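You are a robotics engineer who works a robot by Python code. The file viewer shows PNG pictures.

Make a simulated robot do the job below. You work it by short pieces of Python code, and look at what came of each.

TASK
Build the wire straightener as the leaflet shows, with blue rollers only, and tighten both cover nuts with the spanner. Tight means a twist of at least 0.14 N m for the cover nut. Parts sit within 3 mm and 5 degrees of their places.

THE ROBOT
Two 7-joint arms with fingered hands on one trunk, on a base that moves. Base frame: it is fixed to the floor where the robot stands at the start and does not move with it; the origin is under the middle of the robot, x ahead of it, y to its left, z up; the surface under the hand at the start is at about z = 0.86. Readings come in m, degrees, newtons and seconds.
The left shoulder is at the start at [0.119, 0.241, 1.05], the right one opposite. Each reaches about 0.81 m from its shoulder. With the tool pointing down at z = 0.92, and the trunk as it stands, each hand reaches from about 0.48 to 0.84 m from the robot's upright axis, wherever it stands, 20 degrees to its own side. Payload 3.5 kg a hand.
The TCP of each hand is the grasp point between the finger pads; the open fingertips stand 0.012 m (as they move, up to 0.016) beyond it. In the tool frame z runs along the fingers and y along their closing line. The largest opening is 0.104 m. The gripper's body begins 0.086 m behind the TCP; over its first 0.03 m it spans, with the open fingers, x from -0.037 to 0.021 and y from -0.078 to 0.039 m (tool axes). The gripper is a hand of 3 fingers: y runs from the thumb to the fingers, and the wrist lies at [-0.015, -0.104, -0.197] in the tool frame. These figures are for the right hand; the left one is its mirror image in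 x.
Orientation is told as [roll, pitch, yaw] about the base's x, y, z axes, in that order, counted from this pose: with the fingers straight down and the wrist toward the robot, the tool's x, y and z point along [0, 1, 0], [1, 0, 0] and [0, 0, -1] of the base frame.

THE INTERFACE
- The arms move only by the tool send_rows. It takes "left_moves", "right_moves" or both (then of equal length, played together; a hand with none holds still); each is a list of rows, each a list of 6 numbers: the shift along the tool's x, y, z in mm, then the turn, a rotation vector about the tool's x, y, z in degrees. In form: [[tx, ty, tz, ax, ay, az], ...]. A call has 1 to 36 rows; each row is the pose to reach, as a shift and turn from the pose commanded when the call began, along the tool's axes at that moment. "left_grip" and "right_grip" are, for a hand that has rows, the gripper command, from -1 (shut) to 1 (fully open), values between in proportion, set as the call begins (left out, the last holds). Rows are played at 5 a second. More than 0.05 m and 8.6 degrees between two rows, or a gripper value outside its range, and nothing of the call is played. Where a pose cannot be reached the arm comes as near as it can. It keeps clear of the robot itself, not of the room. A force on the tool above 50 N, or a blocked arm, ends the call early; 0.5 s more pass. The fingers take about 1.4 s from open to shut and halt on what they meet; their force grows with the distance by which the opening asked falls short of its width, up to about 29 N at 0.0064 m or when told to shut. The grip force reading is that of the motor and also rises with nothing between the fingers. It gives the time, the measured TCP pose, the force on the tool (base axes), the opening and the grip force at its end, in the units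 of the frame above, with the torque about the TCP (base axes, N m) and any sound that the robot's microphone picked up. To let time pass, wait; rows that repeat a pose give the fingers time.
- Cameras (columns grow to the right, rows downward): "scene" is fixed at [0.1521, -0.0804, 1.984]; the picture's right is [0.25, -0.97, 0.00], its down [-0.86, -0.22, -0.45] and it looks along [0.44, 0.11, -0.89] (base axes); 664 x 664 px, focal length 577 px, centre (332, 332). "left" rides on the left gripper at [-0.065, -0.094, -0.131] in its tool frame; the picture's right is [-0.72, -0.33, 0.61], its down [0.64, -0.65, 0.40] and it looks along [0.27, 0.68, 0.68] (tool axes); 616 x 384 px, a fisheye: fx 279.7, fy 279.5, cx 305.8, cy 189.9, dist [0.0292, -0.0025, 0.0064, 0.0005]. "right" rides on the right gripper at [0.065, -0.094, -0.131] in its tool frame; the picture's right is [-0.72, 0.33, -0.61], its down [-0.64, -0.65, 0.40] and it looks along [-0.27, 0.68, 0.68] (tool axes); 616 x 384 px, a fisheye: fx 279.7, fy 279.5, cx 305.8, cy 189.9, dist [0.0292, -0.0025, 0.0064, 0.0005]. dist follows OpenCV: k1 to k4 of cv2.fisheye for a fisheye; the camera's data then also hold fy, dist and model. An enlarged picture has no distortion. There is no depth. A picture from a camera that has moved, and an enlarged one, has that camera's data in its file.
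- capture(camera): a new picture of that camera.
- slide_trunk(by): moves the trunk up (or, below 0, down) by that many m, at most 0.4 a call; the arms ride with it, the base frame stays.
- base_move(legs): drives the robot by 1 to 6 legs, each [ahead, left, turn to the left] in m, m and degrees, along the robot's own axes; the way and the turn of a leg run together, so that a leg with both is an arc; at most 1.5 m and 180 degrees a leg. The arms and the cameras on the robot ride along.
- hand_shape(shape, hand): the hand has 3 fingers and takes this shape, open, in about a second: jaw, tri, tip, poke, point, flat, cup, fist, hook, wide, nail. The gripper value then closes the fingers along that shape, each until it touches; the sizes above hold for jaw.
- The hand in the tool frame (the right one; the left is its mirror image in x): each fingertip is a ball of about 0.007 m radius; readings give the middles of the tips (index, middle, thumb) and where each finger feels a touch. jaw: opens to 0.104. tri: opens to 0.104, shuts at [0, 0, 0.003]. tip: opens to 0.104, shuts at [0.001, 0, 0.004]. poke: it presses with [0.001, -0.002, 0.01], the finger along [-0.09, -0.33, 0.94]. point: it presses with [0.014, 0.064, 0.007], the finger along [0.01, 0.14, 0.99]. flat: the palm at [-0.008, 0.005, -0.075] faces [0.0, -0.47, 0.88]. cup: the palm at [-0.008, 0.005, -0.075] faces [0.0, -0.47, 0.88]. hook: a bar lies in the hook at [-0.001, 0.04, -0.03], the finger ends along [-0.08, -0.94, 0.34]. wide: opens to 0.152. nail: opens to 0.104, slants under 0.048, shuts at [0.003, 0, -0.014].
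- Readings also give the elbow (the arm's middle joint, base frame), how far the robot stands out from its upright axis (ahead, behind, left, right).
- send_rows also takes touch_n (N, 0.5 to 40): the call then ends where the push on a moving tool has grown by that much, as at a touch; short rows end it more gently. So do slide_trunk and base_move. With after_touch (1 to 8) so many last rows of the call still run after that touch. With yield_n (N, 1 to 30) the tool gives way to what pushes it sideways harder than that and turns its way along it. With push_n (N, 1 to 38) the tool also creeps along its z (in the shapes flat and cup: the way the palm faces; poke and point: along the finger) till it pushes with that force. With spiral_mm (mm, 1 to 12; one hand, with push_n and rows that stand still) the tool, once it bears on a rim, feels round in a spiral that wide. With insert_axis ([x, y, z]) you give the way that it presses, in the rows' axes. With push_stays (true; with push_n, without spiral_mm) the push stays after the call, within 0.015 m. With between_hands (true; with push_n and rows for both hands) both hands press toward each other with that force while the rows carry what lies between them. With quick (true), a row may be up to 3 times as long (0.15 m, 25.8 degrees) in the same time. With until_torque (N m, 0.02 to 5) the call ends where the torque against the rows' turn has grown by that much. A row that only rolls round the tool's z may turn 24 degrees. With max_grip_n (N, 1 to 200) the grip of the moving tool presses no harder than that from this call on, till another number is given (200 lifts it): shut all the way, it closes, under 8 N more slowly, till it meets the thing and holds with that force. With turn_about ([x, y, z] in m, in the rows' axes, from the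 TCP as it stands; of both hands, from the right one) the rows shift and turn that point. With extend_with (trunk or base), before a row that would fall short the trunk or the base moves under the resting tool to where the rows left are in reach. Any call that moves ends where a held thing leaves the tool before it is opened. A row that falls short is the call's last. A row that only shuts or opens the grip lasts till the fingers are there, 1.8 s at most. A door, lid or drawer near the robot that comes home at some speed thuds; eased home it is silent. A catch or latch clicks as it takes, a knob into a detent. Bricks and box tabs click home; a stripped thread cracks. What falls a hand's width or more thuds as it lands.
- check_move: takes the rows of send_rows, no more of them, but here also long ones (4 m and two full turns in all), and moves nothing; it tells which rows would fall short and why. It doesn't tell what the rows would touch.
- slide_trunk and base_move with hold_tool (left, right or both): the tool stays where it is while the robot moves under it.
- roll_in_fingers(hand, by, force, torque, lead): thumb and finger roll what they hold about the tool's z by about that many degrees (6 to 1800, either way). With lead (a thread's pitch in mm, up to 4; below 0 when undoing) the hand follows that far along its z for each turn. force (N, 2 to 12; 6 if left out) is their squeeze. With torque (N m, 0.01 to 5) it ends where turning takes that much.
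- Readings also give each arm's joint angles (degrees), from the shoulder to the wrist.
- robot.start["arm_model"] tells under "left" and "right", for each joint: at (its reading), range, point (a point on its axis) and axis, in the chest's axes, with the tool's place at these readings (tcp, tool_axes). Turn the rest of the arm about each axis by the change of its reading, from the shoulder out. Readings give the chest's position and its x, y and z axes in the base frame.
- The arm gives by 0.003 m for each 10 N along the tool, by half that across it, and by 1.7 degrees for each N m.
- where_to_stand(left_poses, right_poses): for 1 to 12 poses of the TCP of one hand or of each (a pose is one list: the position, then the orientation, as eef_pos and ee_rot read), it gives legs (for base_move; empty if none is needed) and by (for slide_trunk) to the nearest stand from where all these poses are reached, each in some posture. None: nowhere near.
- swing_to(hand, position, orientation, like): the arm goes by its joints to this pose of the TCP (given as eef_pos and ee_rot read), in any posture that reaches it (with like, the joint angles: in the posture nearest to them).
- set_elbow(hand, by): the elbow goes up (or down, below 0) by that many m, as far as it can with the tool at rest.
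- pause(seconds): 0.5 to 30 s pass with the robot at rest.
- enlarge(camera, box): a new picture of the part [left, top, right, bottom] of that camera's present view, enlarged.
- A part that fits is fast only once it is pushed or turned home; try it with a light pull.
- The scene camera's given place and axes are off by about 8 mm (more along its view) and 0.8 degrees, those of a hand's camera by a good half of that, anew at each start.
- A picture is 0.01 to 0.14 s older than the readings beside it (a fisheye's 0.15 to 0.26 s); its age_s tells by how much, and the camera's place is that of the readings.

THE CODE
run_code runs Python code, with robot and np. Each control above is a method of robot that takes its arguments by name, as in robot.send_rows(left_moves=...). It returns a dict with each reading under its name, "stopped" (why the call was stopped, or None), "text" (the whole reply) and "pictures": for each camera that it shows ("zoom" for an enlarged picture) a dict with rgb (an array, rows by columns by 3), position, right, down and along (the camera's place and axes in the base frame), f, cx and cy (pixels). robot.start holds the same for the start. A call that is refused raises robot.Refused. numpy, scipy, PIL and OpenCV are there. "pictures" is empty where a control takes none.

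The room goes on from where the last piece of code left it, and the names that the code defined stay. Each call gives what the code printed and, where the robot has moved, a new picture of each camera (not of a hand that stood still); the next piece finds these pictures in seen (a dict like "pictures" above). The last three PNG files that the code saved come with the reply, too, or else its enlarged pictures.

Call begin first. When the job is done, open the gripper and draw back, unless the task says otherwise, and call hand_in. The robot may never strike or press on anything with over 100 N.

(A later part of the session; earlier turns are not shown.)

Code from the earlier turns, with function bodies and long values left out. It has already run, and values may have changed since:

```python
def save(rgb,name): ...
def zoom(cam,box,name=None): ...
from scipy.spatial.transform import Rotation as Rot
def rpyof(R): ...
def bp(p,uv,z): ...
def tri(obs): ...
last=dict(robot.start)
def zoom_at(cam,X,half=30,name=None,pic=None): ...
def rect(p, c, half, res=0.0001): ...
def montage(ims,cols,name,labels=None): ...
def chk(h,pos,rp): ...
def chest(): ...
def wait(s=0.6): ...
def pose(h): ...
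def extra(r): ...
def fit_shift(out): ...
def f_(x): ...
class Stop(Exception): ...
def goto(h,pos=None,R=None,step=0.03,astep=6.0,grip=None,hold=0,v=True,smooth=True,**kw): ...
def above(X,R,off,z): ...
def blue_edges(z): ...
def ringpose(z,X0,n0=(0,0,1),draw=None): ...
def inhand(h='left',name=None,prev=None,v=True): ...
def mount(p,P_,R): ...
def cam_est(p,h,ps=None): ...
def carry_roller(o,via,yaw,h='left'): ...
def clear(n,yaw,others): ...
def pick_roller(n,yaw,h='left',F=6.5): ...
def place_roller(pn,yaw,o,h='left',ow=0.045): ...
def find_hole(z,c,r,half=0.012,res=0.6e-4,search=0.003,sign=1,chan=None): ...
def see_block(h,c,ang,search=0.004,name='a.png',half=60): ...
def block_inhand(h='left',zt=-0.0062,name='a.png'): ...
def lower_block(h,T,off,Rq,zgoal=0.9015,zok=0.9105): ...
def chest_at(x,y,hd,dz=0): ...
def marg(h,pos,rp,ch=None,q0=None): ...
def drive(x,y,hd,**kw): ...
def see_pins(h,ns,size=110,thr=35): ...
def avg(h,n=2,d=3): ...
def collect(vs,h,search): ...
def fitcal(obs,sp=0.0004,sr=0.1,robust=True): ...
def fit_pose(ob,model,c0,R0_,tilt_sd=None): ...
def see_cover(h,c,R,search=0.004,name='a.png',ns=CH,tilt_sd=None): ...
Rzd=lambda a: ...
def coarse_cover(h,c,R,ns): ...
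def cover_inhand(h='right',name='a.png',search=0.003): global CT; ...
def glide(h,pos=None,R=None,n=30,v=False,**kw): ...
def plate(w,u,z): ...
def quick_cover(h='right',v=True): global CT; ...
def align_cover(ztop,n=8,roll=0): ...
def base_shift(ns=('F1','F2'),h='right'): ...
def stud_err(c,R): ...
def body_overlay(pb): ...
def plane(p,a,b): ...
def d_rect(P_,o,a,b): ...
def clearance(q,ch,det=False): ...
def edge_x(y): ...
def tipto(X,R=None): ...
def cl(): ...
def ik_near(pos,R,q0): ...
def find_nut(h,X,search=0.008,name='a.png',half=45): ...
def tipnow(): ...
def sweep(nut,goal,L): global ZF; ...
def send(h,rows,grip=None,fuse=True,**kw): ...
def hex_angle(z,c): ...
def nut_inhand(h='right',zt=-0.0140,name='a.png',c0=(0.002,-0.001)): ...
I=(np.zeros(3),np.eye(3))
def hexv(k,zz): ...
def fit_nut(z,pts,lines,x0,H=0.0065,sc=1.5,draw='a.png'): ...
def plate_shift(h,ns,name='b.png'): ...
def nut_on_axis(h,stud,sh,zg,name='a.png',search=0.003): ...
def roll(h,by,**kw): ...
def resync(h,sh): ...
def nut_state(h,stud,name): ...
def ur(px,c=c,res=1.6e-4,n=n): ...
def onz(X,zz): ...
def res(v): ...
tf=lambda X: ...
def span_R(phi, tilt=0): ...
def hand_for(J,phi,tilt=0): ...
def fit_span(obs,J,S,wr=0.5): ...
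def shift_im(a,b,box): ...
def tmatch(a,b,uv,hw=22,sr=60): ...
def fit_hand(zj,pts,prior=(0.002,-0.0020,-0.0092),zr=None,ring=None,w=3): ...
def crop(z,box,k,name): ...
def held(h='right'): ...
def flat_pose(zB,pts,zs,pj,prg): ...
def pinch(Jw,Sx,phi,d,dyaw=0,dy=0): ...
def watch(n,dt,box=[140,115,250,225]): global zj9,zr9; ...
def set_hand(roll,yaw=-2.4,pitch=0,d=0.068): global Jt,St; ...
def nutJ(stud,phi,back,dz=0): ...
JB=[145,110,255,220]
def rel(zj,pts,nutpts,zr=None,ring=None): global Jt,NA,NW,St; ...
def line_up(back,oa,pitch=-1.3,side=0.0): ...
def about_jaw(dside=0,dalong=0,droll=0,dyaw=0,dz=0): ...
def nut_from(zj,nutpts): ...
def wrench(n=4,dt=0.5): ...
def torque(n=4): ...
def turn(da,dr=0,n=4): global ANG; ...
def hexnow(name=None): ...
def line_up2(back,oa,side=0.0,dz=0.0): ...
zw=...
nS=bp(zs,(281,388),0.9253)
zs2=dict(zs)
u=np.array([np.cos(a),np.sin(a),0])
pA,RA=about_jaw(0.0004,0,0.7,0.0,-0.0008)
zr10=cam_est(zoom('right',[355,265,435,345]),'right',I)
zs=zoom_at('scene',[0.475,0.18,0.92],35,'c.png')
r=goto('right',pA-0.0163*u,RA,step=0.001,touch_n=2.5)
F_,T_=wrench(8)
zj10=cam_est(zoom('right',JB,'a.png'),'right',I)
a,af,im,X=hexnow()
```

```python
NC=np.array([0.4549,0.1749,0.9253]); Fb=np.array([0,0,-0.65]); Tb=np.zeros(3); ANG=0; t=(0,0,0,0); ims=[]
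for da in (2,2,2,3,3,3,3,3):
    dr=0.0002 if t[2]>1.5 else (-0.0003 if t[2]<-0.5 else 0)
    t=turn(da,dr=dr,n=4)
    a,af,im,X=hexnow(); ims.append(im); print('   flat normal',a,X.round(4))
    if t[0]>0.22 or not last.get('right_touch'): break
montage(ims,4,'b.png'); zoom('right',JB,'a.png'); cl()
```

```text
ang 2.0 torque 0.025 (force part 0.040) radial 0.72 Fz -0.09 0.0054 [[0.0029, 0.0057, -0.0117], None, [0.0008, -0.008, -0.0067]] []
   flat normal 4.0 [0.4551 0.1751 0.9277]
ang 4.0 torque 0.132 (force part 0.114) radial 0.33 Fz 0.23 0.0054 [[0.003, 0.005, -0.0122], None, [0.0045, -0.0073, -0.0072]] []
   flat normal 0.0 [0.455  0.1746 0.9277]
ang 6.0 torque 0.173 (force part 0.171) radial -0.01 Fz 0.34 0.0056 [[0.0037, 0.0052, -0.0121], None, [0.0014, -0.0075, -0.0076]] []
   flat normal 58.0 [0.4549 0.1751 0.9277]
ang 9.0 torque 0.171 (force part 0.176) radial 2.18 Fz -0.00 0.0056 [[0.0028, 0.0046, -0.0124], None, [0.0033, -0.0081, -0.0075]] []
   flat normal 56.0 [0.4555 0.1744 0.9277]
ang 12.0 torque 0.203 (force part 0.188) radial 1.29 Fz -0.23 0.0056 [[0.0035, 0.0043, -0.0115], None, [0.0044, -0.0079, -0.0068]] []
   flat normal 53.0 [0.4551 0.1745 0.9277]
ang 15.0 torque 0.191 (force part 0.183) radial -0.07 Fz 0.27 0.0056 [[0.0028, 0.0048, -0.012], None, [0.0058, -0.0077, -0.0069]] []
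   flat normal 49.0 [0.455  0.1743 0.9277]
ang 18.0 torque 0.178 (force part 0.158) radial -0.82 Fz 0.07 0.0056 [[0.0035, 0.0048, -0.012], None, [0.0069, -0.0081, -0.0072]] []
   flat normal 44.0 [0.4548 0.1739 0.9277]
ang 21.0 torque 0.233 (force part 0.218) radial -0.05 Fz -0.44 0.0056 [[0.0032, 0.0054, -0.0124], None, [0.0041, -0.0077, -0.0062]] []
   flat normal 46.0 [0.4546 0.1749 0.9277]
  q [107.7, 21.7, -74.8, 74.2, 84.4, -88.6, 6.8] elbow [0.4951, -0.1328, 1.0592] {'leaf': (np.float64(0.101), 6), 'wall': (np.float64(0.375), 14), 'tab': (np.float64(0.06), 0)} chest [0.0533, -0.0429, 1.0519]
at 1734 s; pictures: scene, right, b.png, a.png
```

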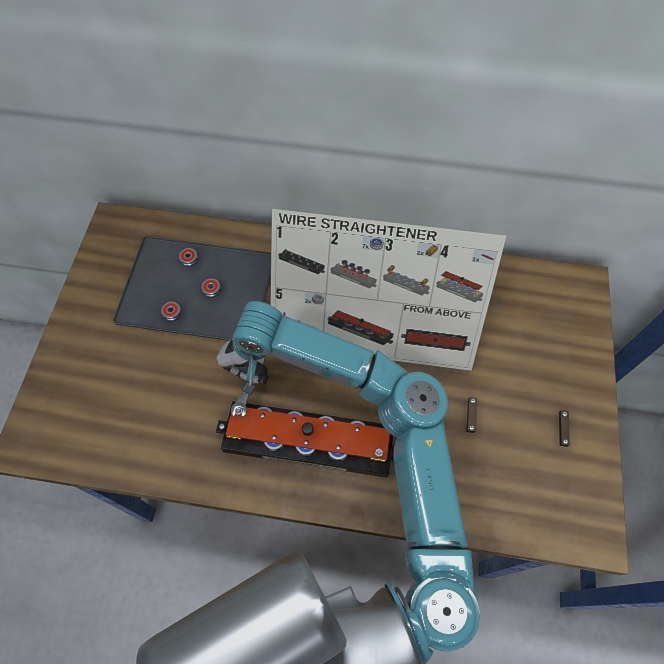

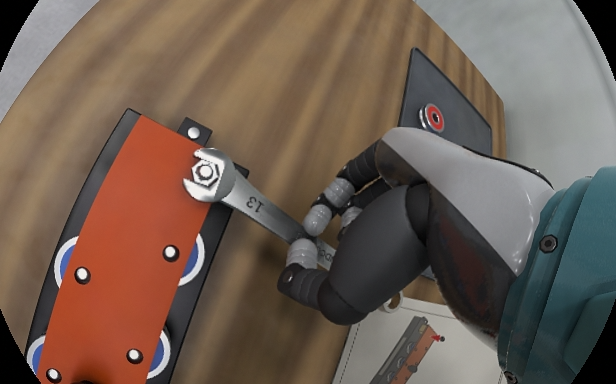

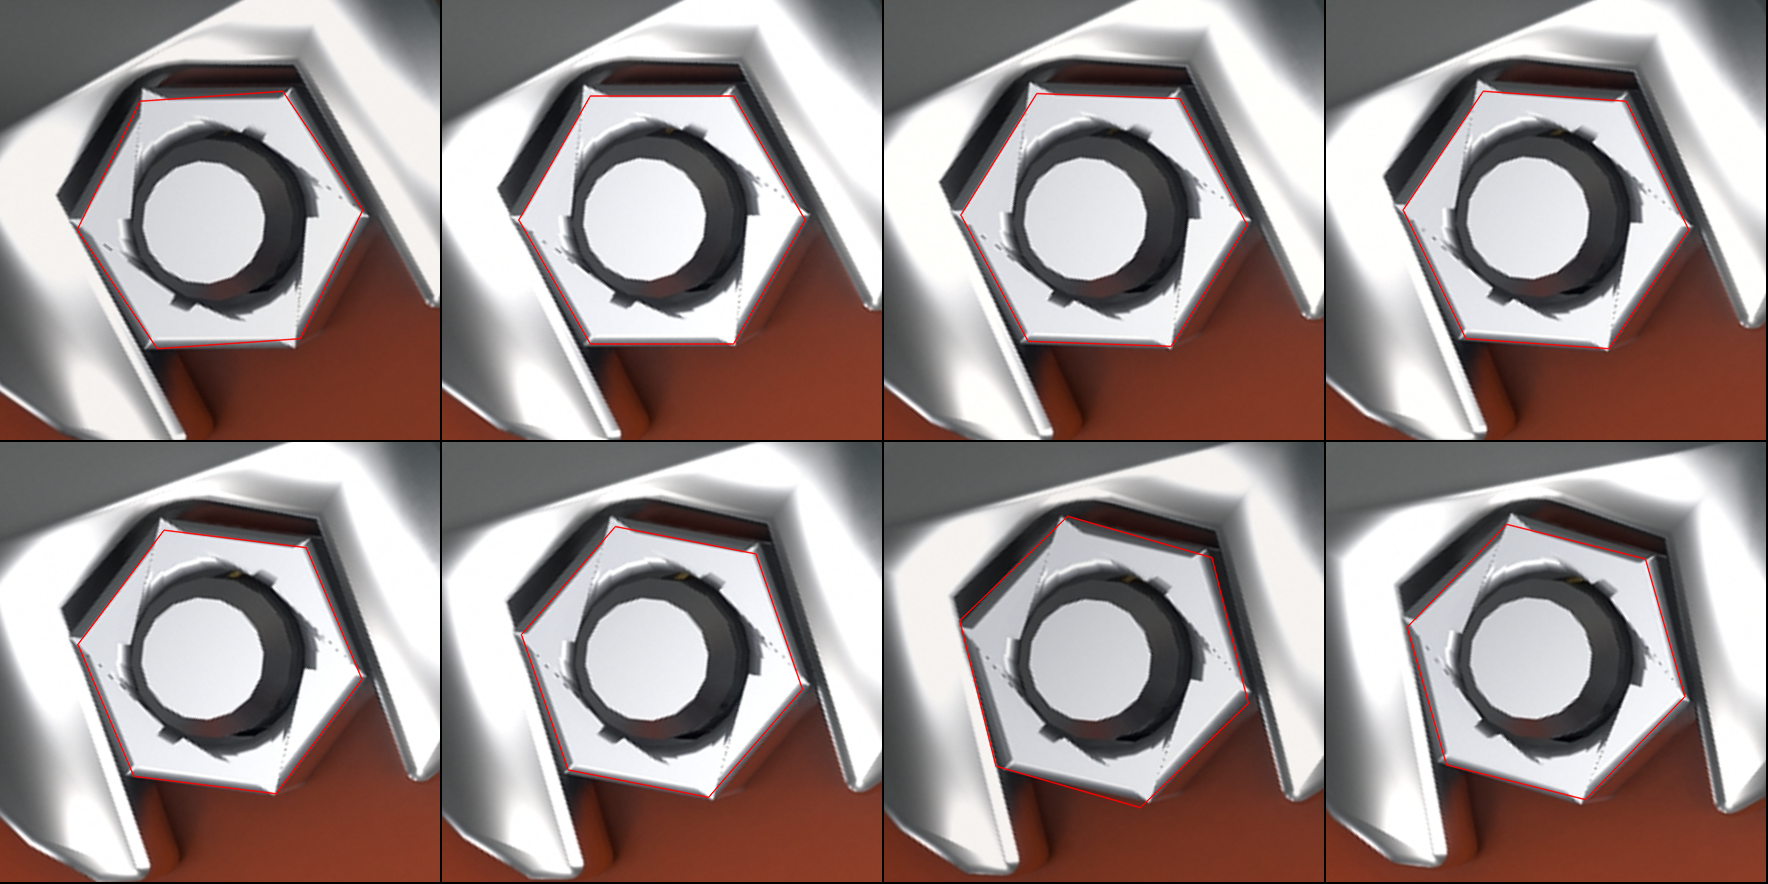

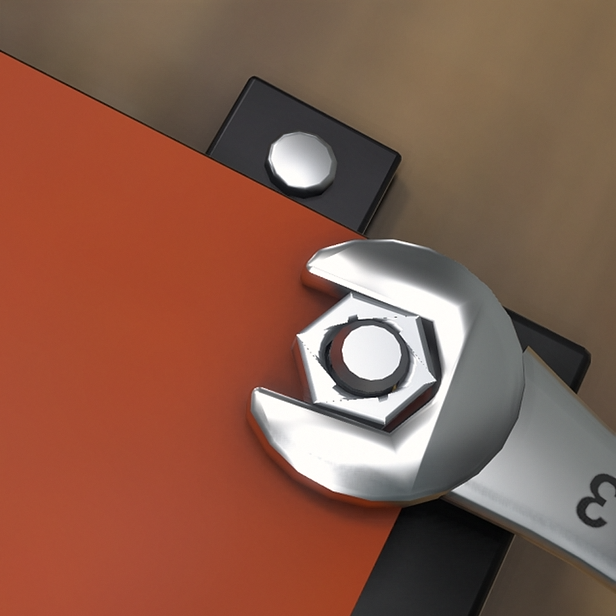

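```python
p,R=pose('right'); ch=chest_at(*last['robot x, y, heading']); q=np.array(last['right_joint angles'])
for da in (10,20,30,40,50,60,70):
    Q=Rot.from_rotvec([0,0,da],degrees=True).as_matrix(); pp=NC+Q@(p-NC)
    m,q=marg('right',pp,rpyof(Q@R),chest(),q0=q); print(da,m,q,clearance(q,chest(),True)); chk('right',pp.round(4),rpyof(Q@R).round(1))
```

```text
10 33 [114.  19. -85.  69.  95. -82.  -5.] {'leaf': (np.float64(0.117), 0), 'wall': (np.float64(0.373), 14), 'tab': (np.float64(0.063), 0)}
[0.5262 0.1812 0.9128] [-0.4 20.  90.2] every row is in reach
20 32 [113.  16. -84.  63.  97. -83. -17.] {'leaf': (np.float64(0.117), 0), 'wall': (np.float64(0.362), 14), 'tab': (np.float64(0.059), 0)}
[0.524  0.1935 0.9128] [ -0.4  20.  100.2] every row is in reach
30 30 [113.  12. -84.  57.  99. -85. -29.] {'leaf': (np.float64(0.124), 0), 'wall': (np.float64(0.36), 14), 'tab': (np.float64(0.058), 0)}
[0.5197 0.2052 0.9128] [ -0.4  20.  110.2] every row is in reach
40 28 [113.   8. -83.  52. 101. -87. -41.] {'leaf': (np.float64(0.14), 4), 'wall': (np.float64(0.365), 14), 'tab': (np.float64(0.061), 0)}
[0.5135 0.216  0.9128] [ -0.4  20.  120.2] every row is in reach
50 26 [113.   4. -83.  47. 103. -89. -52.] {'leaf': (np.float64(0.148), 4), 'wall': (np.float64(0.37), 14), 'tab': (np.float64(0.059), 0)}
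[0.5054 0.2255 0.9128] [ -0.4  20.  130.2] every row is in reach
60 23 [113.   1. -83.  42. 105. -92. -62.] {'leaf': (np.float64(0.15), 4), 'wall': (np.float64(0.369), 14), 'tab': (np.float64(0.058), 0)}
[0.4959 0.2335 0.9128] [ -0.4  20.  140.2] every row is in reach
70 21 [114.  -2. -84.  39. 106. -94. -72.] {'leaf': (np.float64(0.158), 4), 'wall': (np.float64(0.379), 14), 'tab': (np.float64(0.061), 0)}
[0.4851 0.2398 0.9128] [ -0.4  20.  150.2] every row is in reach
at 1734 s; pictures: scene
```

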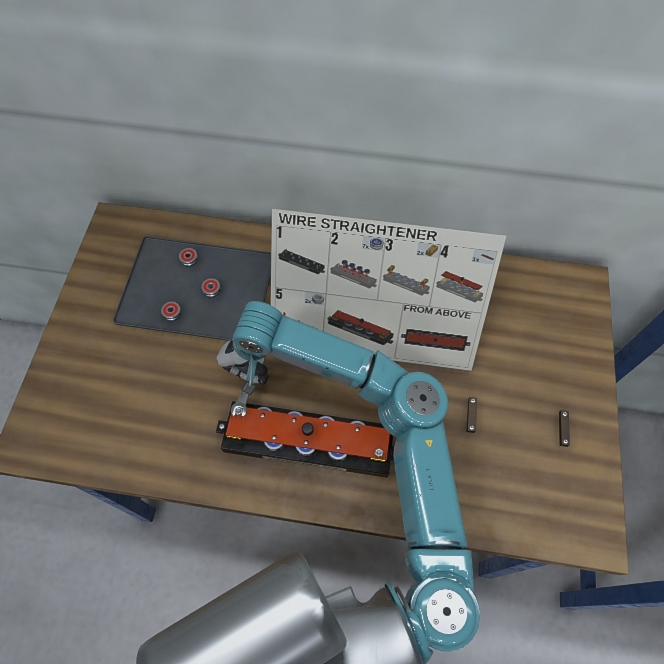

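```python
ims=[]; LOG=[]
for da in (3,3,3,3,4,4,5,5):
    dr=0.0002 if t[2]>1.5 else (-0.0003 if t[2]<-0.5 else 0)
    t=turn(-da,dr=dr,n=4); LOG.append((ANG,t[0],t[1]))
    a,af,im,X=hexnow(); ims.append(im); print('   flat normal',a,X.round(4))
    if abs(t[0])>0.3 or abs(t[2])>4 or not last.get('right_touch'): break
montage(ims,4,'b.png'); zoom('right',JB,'a.png'); cl()
```

```text
ang 18.0 torque 0.017 (force part -0.003) radial 1.82 Fz 0.03 0.0055 [[0.0032, 0.0051, -0.0105], None, [0.0027, -0.0081, -0.0066]] []
   flat normal 42.0 [0.4549 0.1754 0.9277]
ang 15.0 torque -0.026 (force part -0.046) radial -0.49 Fz -0.11 0.0053 [[0.0029, 0.0038, -0.0111], None, [0.0069, -0.0077, -0.007]] []
   flat normal 49.0 [0.4546 0.1747 0.9277]
ang 12.0 torque -0.160 (force part -0.145) radial 0.30 Fz 0.14 0.0061 [[0.0017, 0.0035, -0.0112], None, [0.0011, -0.0078, -0.007]] []
   flat normal 46.0 [0.4546 0.1754 0.9277]
ang 9.0 torque -0.170 (force part -0.155) radial 0.08 Fz 0.21 0.0061 [[0.0017, 0.0036, -0.0103], None, [0.0022, -0.008, -0.0067]] []
   flat normal 49.0 [0.4545 0.1752 0.9277]
ang 5.0 torque -0.175 (force part -0.135) radial -0.32 Fz -0.28 0.006 [[0.0026, 0.0033, -0.0114], None, [0.0021, -0.0086, -0.0067]] []
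   flat normal 52.0 [0.4545 0.1753 0.9277]
ang 1.0 torque -0.125 (force part -0.110) radial -0.57 Fz 0.25 0.0049 [[0.003, 0.0039, -0.0117], None, [0.0023, -0.0085, -0.0064]] []
   flat normal 57.0 [0.4549 0.1749 0.9277]
ang -4.0 torque -0.112 (force part -0.145) radial 1.68 Fz 0.24 0.0045 [[0.0031, 0.004, -0.0103], None, [0.0046, -0.0091, -0.0072]] []
   flat normal 6.0 [0.4548 0.1741 0.9277]
ang -9.0 torque -0.096 (force part -0.128) radial 2.54 Fz -0.00 0.0045 [[0.0041, 0.0044, -0.01], None, [0.0033, -0.008, -0.0068]] []
   flat normal 10.0 [0.4545 0.1749 0.9277]
  q [107.3, 10.9, -73.0, 56.8, 89.6, -90.0, -29.3] elbow [0.4654, -0.0809, 1.0635] {'leaf': (np.float64(0.128), 0), 'wall': (np.float64(0.361), 14), 'tab': (np.float64(0.061), 0)} chest [0.052, -0.044, 1.0574]
at 1762 s; pictures: scene, right, b.png, a.png
```

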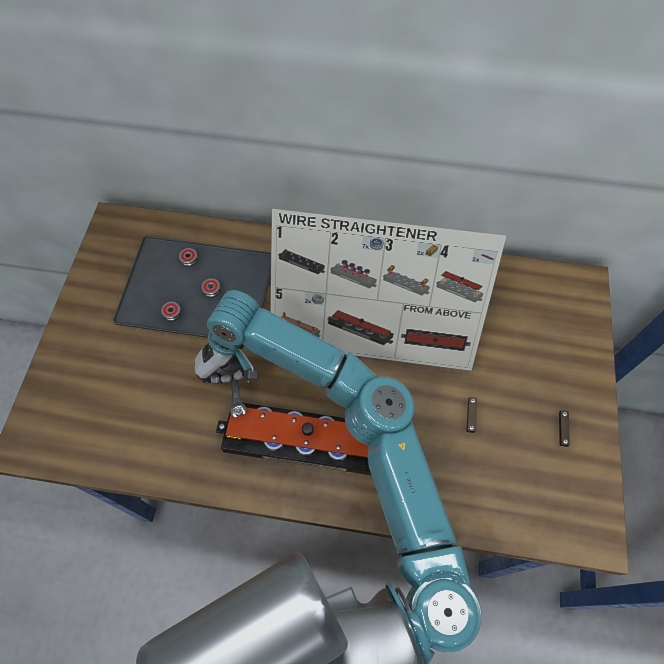

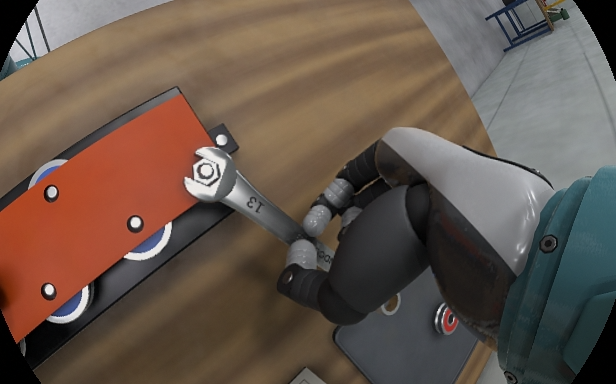

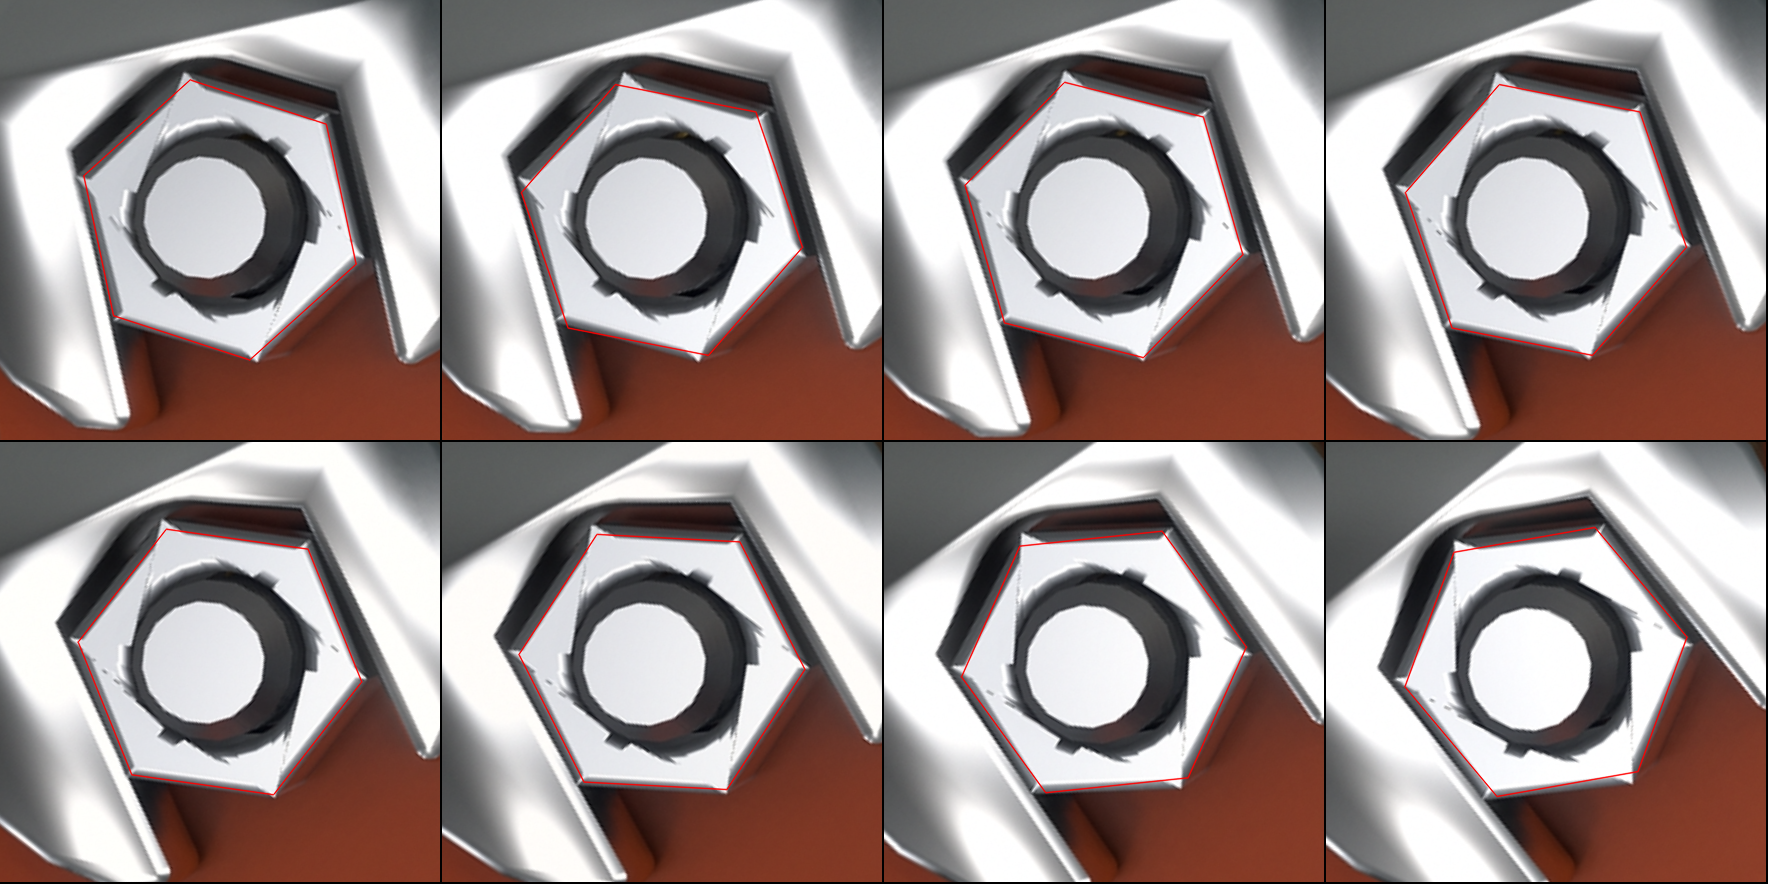

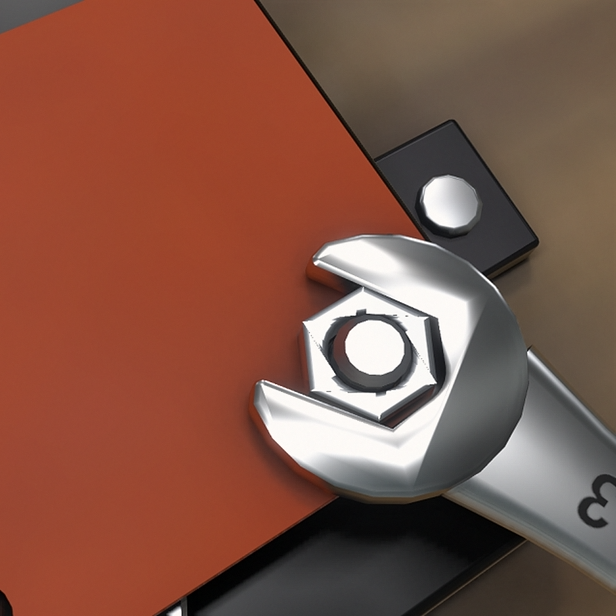

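```python
ims=[]
for da in (6,6,6,6,6,6):
    dr=0.0002 if t[2]>1.5 else (-0.0003 if t[2]<-0.5 else 0)
    t=turn(-da,dr=dr,n=4); LOG.append((ANG,t[0],t[1]))
    a,af,im,X=hexnow(); ims.append(im); print('   flat normal',a,X.round(4))
    if abs(t[0])>0.3 or abs(t[2])>4 or not last.get('right_touch'): break
montage(ims,3,'b.png'); zoom('right',JB,'a.png'); cl()
```

```text
ang -15.0 torque -0.055 (force part -0.095) radial 0.69 Fz 0.08 0.0046 [[0.0025, 0.004, -0.0108], None, [0.0033, -0.0082, -0.0074]] []
   flat normal 16.0 [0.4546 0.1752 0.9277]
ang -21.0 torque -0.049 (force part -0.064) radial 0.42 Fz 0.13 0.0045 [[0.0032, 0.0046, -0.0114], None, [0.0044, -0.0081, -0.0072]] []
   flat normal 18.0 [0.4546 0.1752 0.9277]
ang -27.0 torque -0.063 (force part -0.085) radial -1.01 Fz -0.37 0.0053 [[0.0026, 0.0043, -0.0108], None, [0.0048, -0.0082, -0.0076]] []
   flat normal 26.0 [0.4546 0.1749 0.9277]
ang -33.0 torque -0.017 (force part -0.052) radial -0.28 Fz -0.17 0.0052 [[0.003, 0.005, -0.0106], None, [0.0062, -0.0078, -0.0073]] []
   flat normal 32.0 [0.455  0.1747 0.9277]
ang -39.0 torque -0.052 (force part -0.070) radial 0.42 Fz 0.21 0.005 [[0.0032, 0.0051, -0.0115], None, [0.0046, -0.008, -0.0071]] []
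   flat normal 38.0 [0.4547 0.175  0.9277]
ang -45.0 torque -0.038 (force part -0.045) radial 1.67 Fz -0.21 0.0058 [[0.0027, 0.0042, -0.0117], None, [0.0045, -0.0071, -0.0072]] []
   flat normal 44.0 [0.4547 0.175  0.9277]
  q [109.9, -2.2, -73.9, 38.9, 96.0, -96.7, -68.1] elbow [0.4278, -0.0256, 1.0746] {'leaf': (np.float64(0.156), 4), 'wall': (np.float64(0.376), 14), 'tab': (np.float64(0.059), 0)} chest [0.0522, -0.0432, 1.0542]
at 1786 s; pictures: scene, right, b.png, a.png
```

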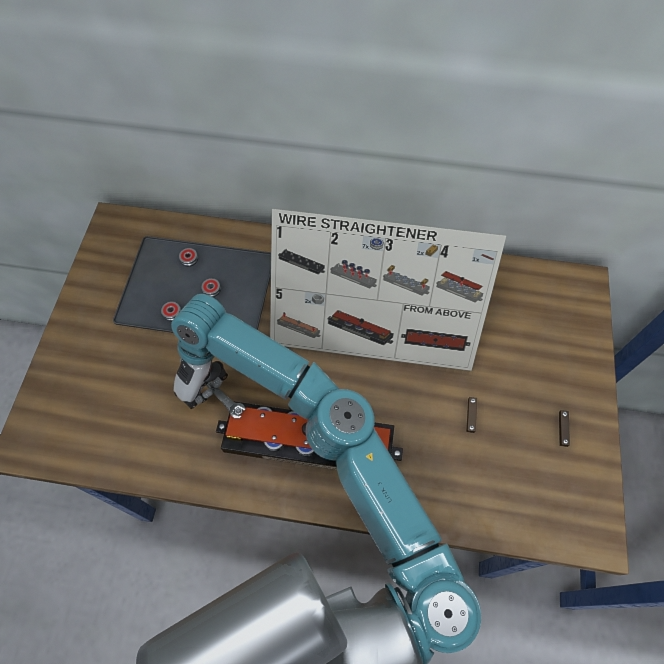

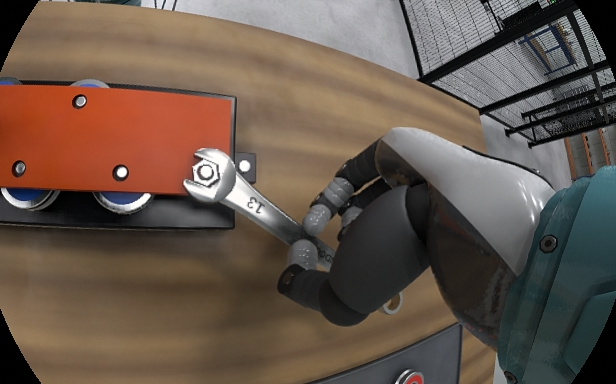

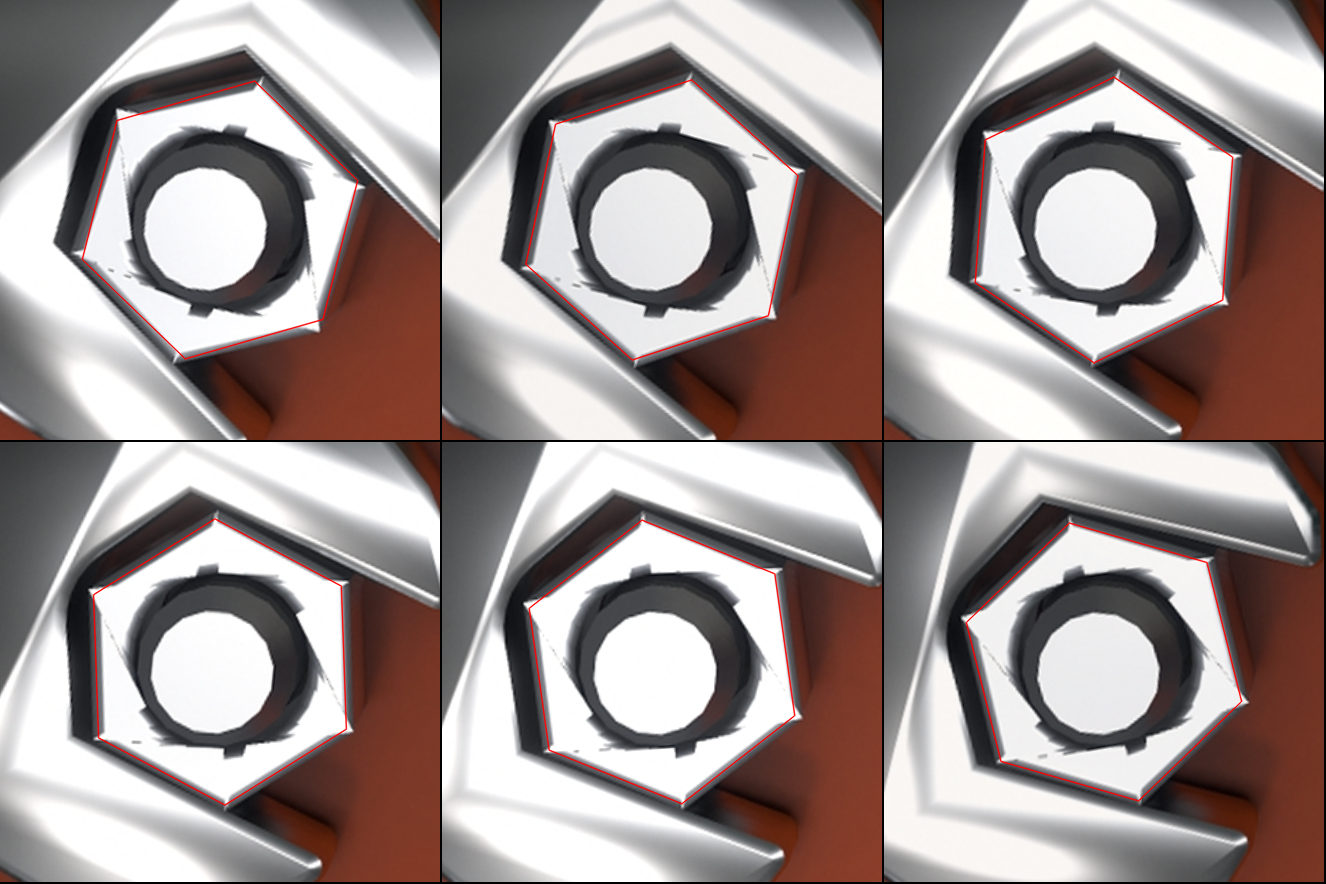

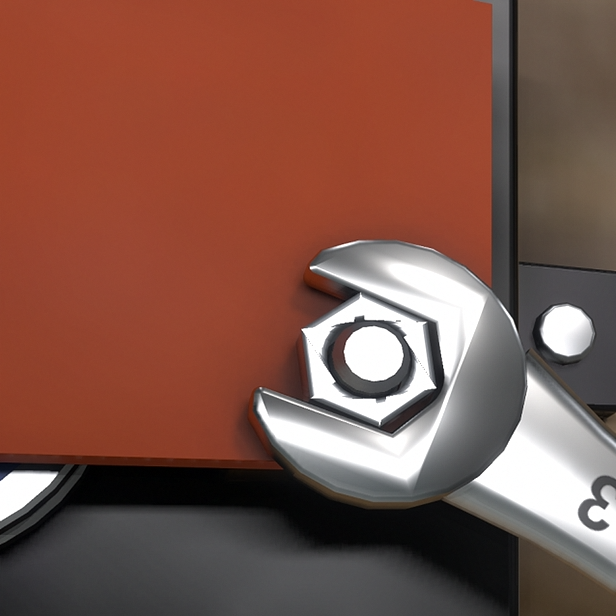

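```python
ims=[]; LOG2=[]
for da in (4,6,8,8,8,8,8,6,6,4,3,3):
    dr=0.0002 if t[2]>1.5 else (-0.0003 if t[2]<-0.5 else 0)
    t=turn(da,dr=dr,n=4); LOG2.append((ANG,t[0],t[1]))
    a,af,im,X=hexnow(); ims.append(im); print('   flat normal',a,X.round(4))
    if abs(t[0])>0.26 or abs(t[2])>4 or not last.get('right_touch'): break
print('final',np.round(torque(10),3))
montage(ims[-4:],4,'b.png'); zoom('right',JB,'a.png'); cl()
```

```text
ang -41.0 torque 0.012 (force part -0.023) radial 1.07 Fz -0.35 0.0057 [[0.0029, 0.0042, -0.0121], None, [0.0057, -0.008, -0.0066]] []
   flat normal 43.0 [0.4545 0.1752 0.9277]
ang -35.0 torque 0.075 (force part 0.045) radial 2.39 Fz -0.48 0.0056 [[0.0025, 0.0047, -0.0123], None, [0.0058, -0.0079, -0.0068]] []
   flat normal 41.0 [0.4546 0.1752 0.9277]
ang -27.0 torque 0.082 (force part 0.052) radial 2.16 Fz -0.02 0.0056 [[0.0036, 0.005, -0.0115], None, [0.006, -0.0084, -0.0079]] []
   flat normal 30.0 [0.4548 0.1751 0.9277]
ang -19.0 torque 0.100 (force part 0.070) radial 1.39 Fz 0.17 0.0056 [[0.003, 0.0057, -0.0119], None, [0.006, -0.0081, -0.0063]] []
   flat normal 24.0 [0.4549 0.175  0.9277]
ang -11.0 torque 0.080 (force part 0.067) radial 1.61 Fz 0.31 0.0056 [[0.0027, 0.0054, -0.0121], None, [0.0057, -0.0081, -0.0061]] []
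   flat normal 20.0 [0.455  0.1748 0.9277]
ang -3.0 torque 0.111 (force part 0.084) radial 0.19 Fz 0.14 0.0057 [[0.0027, 0.005, -0.012], None, [0.0061, -0.0086, -0.007]] []
   flat normal 13.0 [0.4549 0.1748 0.9277]
ang 5.0 torque 0.186 (force part 0.136) radial 0.17 Fz -0.11 0.0057 [[0.0029, 0.0045, -0.0116], None, [0.0066, -0.008, -0.0071]] []
   flat normal 0.0 [0.4547 0.1744 0.9277]
ang 11.0 torque 0.197 (force part 0.152) radial 0.10 Fz -0.09 0.0062 [[0.0026, 0.0045, -0.0117], None, [0.0089, -0.0072, -0.0066]] []
   flat normal 54.0 [0.4544 0.1742 0.9277]
ang 17.0 torque 0.207 (force part 0.159) radial 2.30 Fz -0.03 0.0066 [[0.003, 0.0056, -0.0119], None, [0.007, -0.0078, -0.0075]] []
   flat normal 49.0 [0.4545 0.1743 0.9277]
ang 21.0 torque 0.217 (force part 0.184) radial -1.24 Fz 0.04 0.0061 [[0.0024, 0.0049, -0.011], None, [0.0069, -0.008, -0.007]] []
   flat normal 49.0 [0.4546 0.1742 0.9277]
ang 24.0 torque 0.212 (force part 0.207) radial 1.24 Fz 0.24 0.006 [[0.0026, 0.0053, -0.0108], None, [0.006, -0.0082, -0.0069]] []
   flat normal 46.0 [0.4549 0.1736 0.9277]
ang 27.0 torque 0.240 (force part 0.195) radial 0.43 Fz -0.05 0.0061 [[0.0034, 0.0044, -0.0119], None, [0.0067, -0.0082, -0.007]] []
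   flat normal 36.0 [0.4549 0.1738 0.9277]
final [0.23  0.194 0.311 0.191]
  q [109.3, 23.6, -78.1, 76.8, 85.5, -86.9, 13.6] elbow [0.4957, -0.1394, 1.0692] {'leaf': (np.float64(0.096), 6), 'wall': (np.float64(0.379), 14), 'tab': (np.float64(0.06), 0)} chest [0.0528, -0.0438, 1.0534]
at 1839 s; pictures: scene, right, b.png, a.png
```

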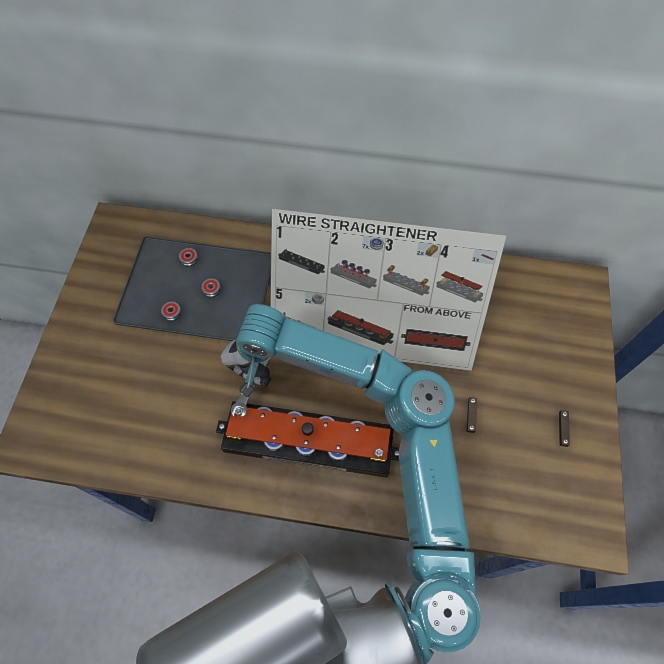

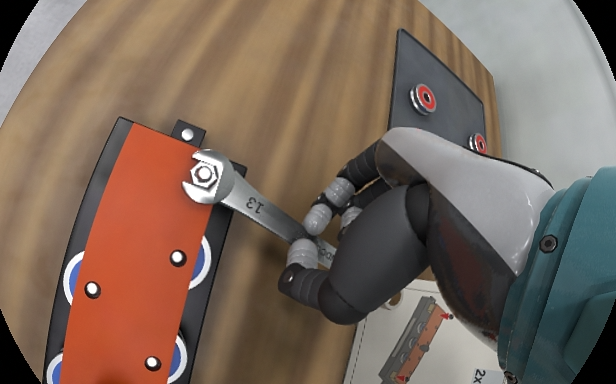

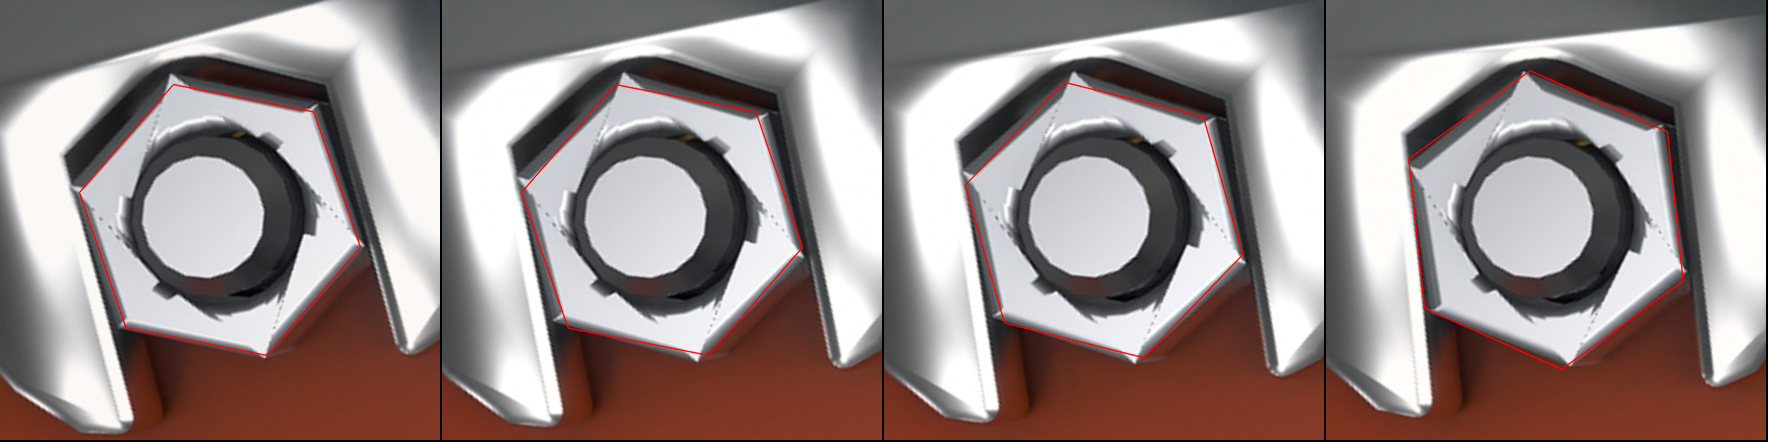

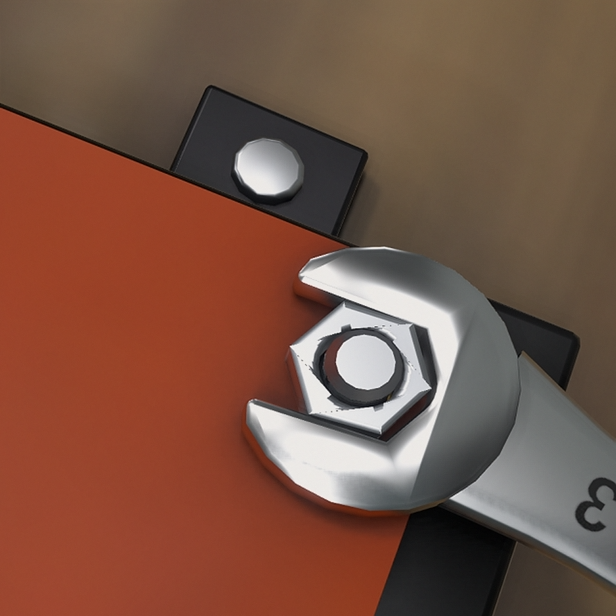

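```python
t=turn(-3.0,dr=0.0002,n=3)
t=turn(-1.3,dr=0.0002,n=3)
a,af,im,X=hexnow(); save(im,'a.png'); print(a)
a=np.radians(10); u=np.array([np.cos(a),np.sin(a),0]); w=np.array([-u[1],u[0],0])
if abs(t[0])<0.06:
    p,R=pose('right')
    r=goto('right',p+0.008*u,R,step=0.001,touch_n=3.5); held()
    r=goto('right',p+0.017*u,R,step=0.002,touch_n=3.5); held()
    r=wait(0.8); print(r['right_mean force'])
    zj10=cam_est(zoom('right',JB,'b.png'),'right',I); zr10=cam_est(zoom('right',[355,265,435,345]),'right',I)
    z,c=nut_state('right','studL','c.png')
```

```text
ang 24.0 torque 0.006 (force part -0.031) radial 0.58 Fz 0.14 0.0061 [[0.0026, 0.0046, -0.0117], None, [0.0044, -0.0083, -0.0071]] []
ang 22.7 torque 0.007 (force part -0.010) radial 1.03 Fz -0.30 0.0061 [[0.0036, 0.005, -0.0122], None, [0.0036, -0.0075, -0.0064]] []
40.0
right t 1846.5 est [0.5343 0.1682 0.9123] read [0.5338, 0.1686, 0.9119] [-0.1, 20.2, 78.6] F [-0.2, 0.3, -1.2] T [0.0, 0.02, 0.0] w 0.006 gf 8.2 stop None
  held w 0.006 gf 8.2 [[0.0024, 0.005, -0.0118], None, [0.0031, -0.0082, -0.0071]]
right t 1847.8 est [0.5434 0.1695 0.9124] read [0.5445, 0.1685, 0.9129] [-0.1, 20.2, 78.6] F [0.0, -0.2, -0.9] T [-0.05, -0.02, -0.02] w 0.006 gf 7.6 stop None
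  held w 0.006 gf 7.6 [[0.0032, 0.0049, -0.0124], None, [0.0018, -0.0084, -0.0073]]
[-0.35, 0.04, -0.75]
studL cam [ 0.0158 -0.0357  0.1453]
at 1849 s; pictures: scene, right, a.png, b.png, c.png
```

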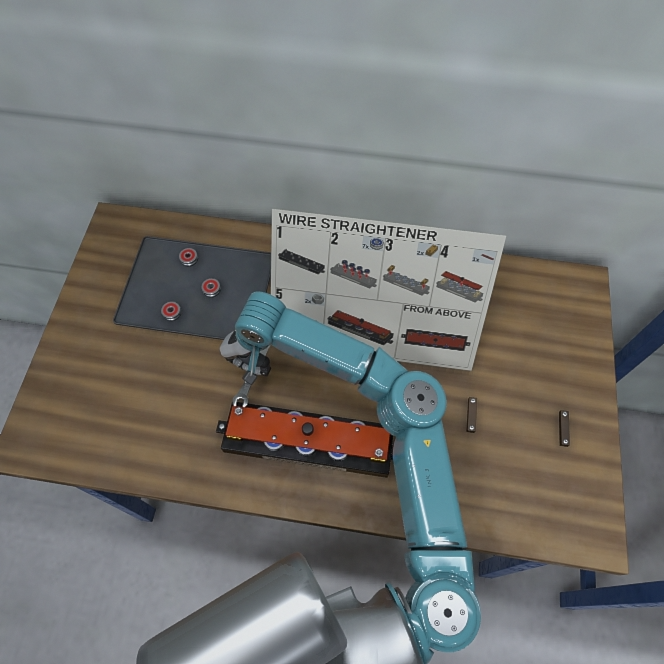

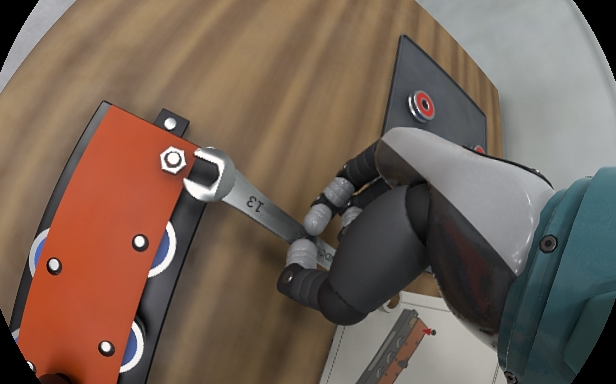

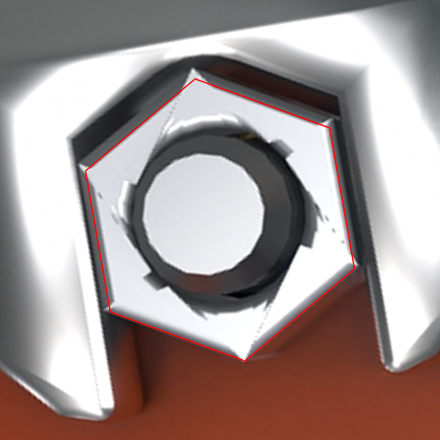

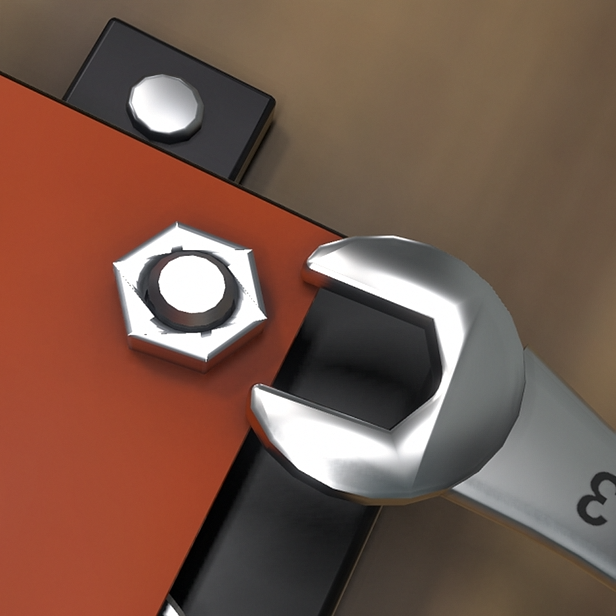

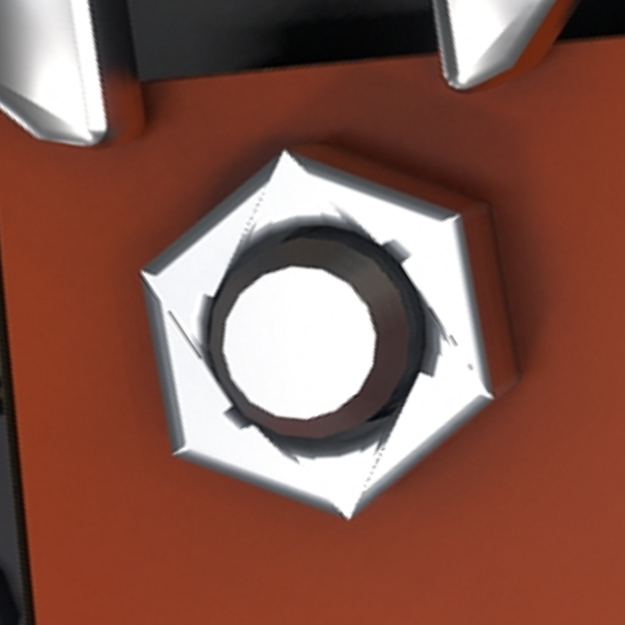

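```python
Jt,St=fit_hand(zj10,{0:(308,266),1:(434,318),2:(391,430),3:(256,385),7:(428,331)})
q0=last['right_joint angles']
for sd in [(-0.06,-0.25,25),(-0.09,-0.2,15),(-0.09,-0.25,20),(-0.07,-0.35,25),(-0.09,-0.1,5)]:
    ch=chest_at(*sd); out=[]
    for phi,back in ((-71,0.02),(-75,0),(-50,0),(-25,0),(0,0)):
        pp,RR=hand_for(nutJ('studR',phi,back),phi); out.append(marg('right',pp,rpyof(RR),ch,q0=q0)[0])
    print(sd,out)
p,R=pose('right')
glide('right',p+[0.004,0,0.02],R,n=8); held()
pa,Ra=hand_for([0.488,0.04,0.945],-10)
pb,Rb=hand_for([0.472,-0.075,0.932],-15)
glide('right',pa,Ra,n=16); held()
glide('right',pb,Rb,n=16,v=True); held(); cl()
r=wait(0.8)
zj10=cam_est(zoom('right',JB,'a.png'),'right',I)
```

```text
resid [ 3.3  0.3 -1.2  0.2  0.3 -1.4  0.3  2.3 -2.8 -1.9 -1.5 -0.2] J [ 0.0706 -0.0076 -0.0068] rot [-20.4  -1.3  -4.6]
(-0.06, -0.25, 25) [27, 27, 31, 33, 33]
(-0.09, -0.2, 15) [30, 29, 33, 33, 31]
(-0.09, -0.25, 20) [29, 29, 32, 33, 31]
(-0.07, -0.35, 25) [29, 28, 32, 33, 25]
(-0.09, -0.1, 5) [31, 31, 33, 33, 30]
  held w 0.006 gf 8.1 [[0.0036, 0.0052, -0.0118], None, [0.0023, -0.0073, -0.0069]]
  held w 0.006 gf 8.0 [[0.003, 0.0053, -0.0119], None, [0.0029, -0.0082, -0.0075]]
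right t 1857.4 est [ 0.5399 -0.0939  0.9222] read [0.5396, -0.0927, 0.9215] [0.2, 20.2, 70.1] F [0.5, -0.2, 0.0] T [-0.04, -0.01, 0.02] w 0.006 gf 8.5 stop None
  held w 0.006 gf 8.5 [[0.0035, 0.005, -0.0126], None, [0.0035, -0.0078, -0.007]]
  q [106.4, 70.7, -71.1, 113.8, 95.4, -90.8, 8.9] elbow [0.4682, -0.3806, 1.0543] {'leaf': (np.float64(0.106), 6), 'wall': (np.float64(0.394), 14), 'tab': (np.float64(0.069), 0)} chest [0.0524, -0.0429, 1.0526]
at 1858 s; pictures: scene, right, a.png
```

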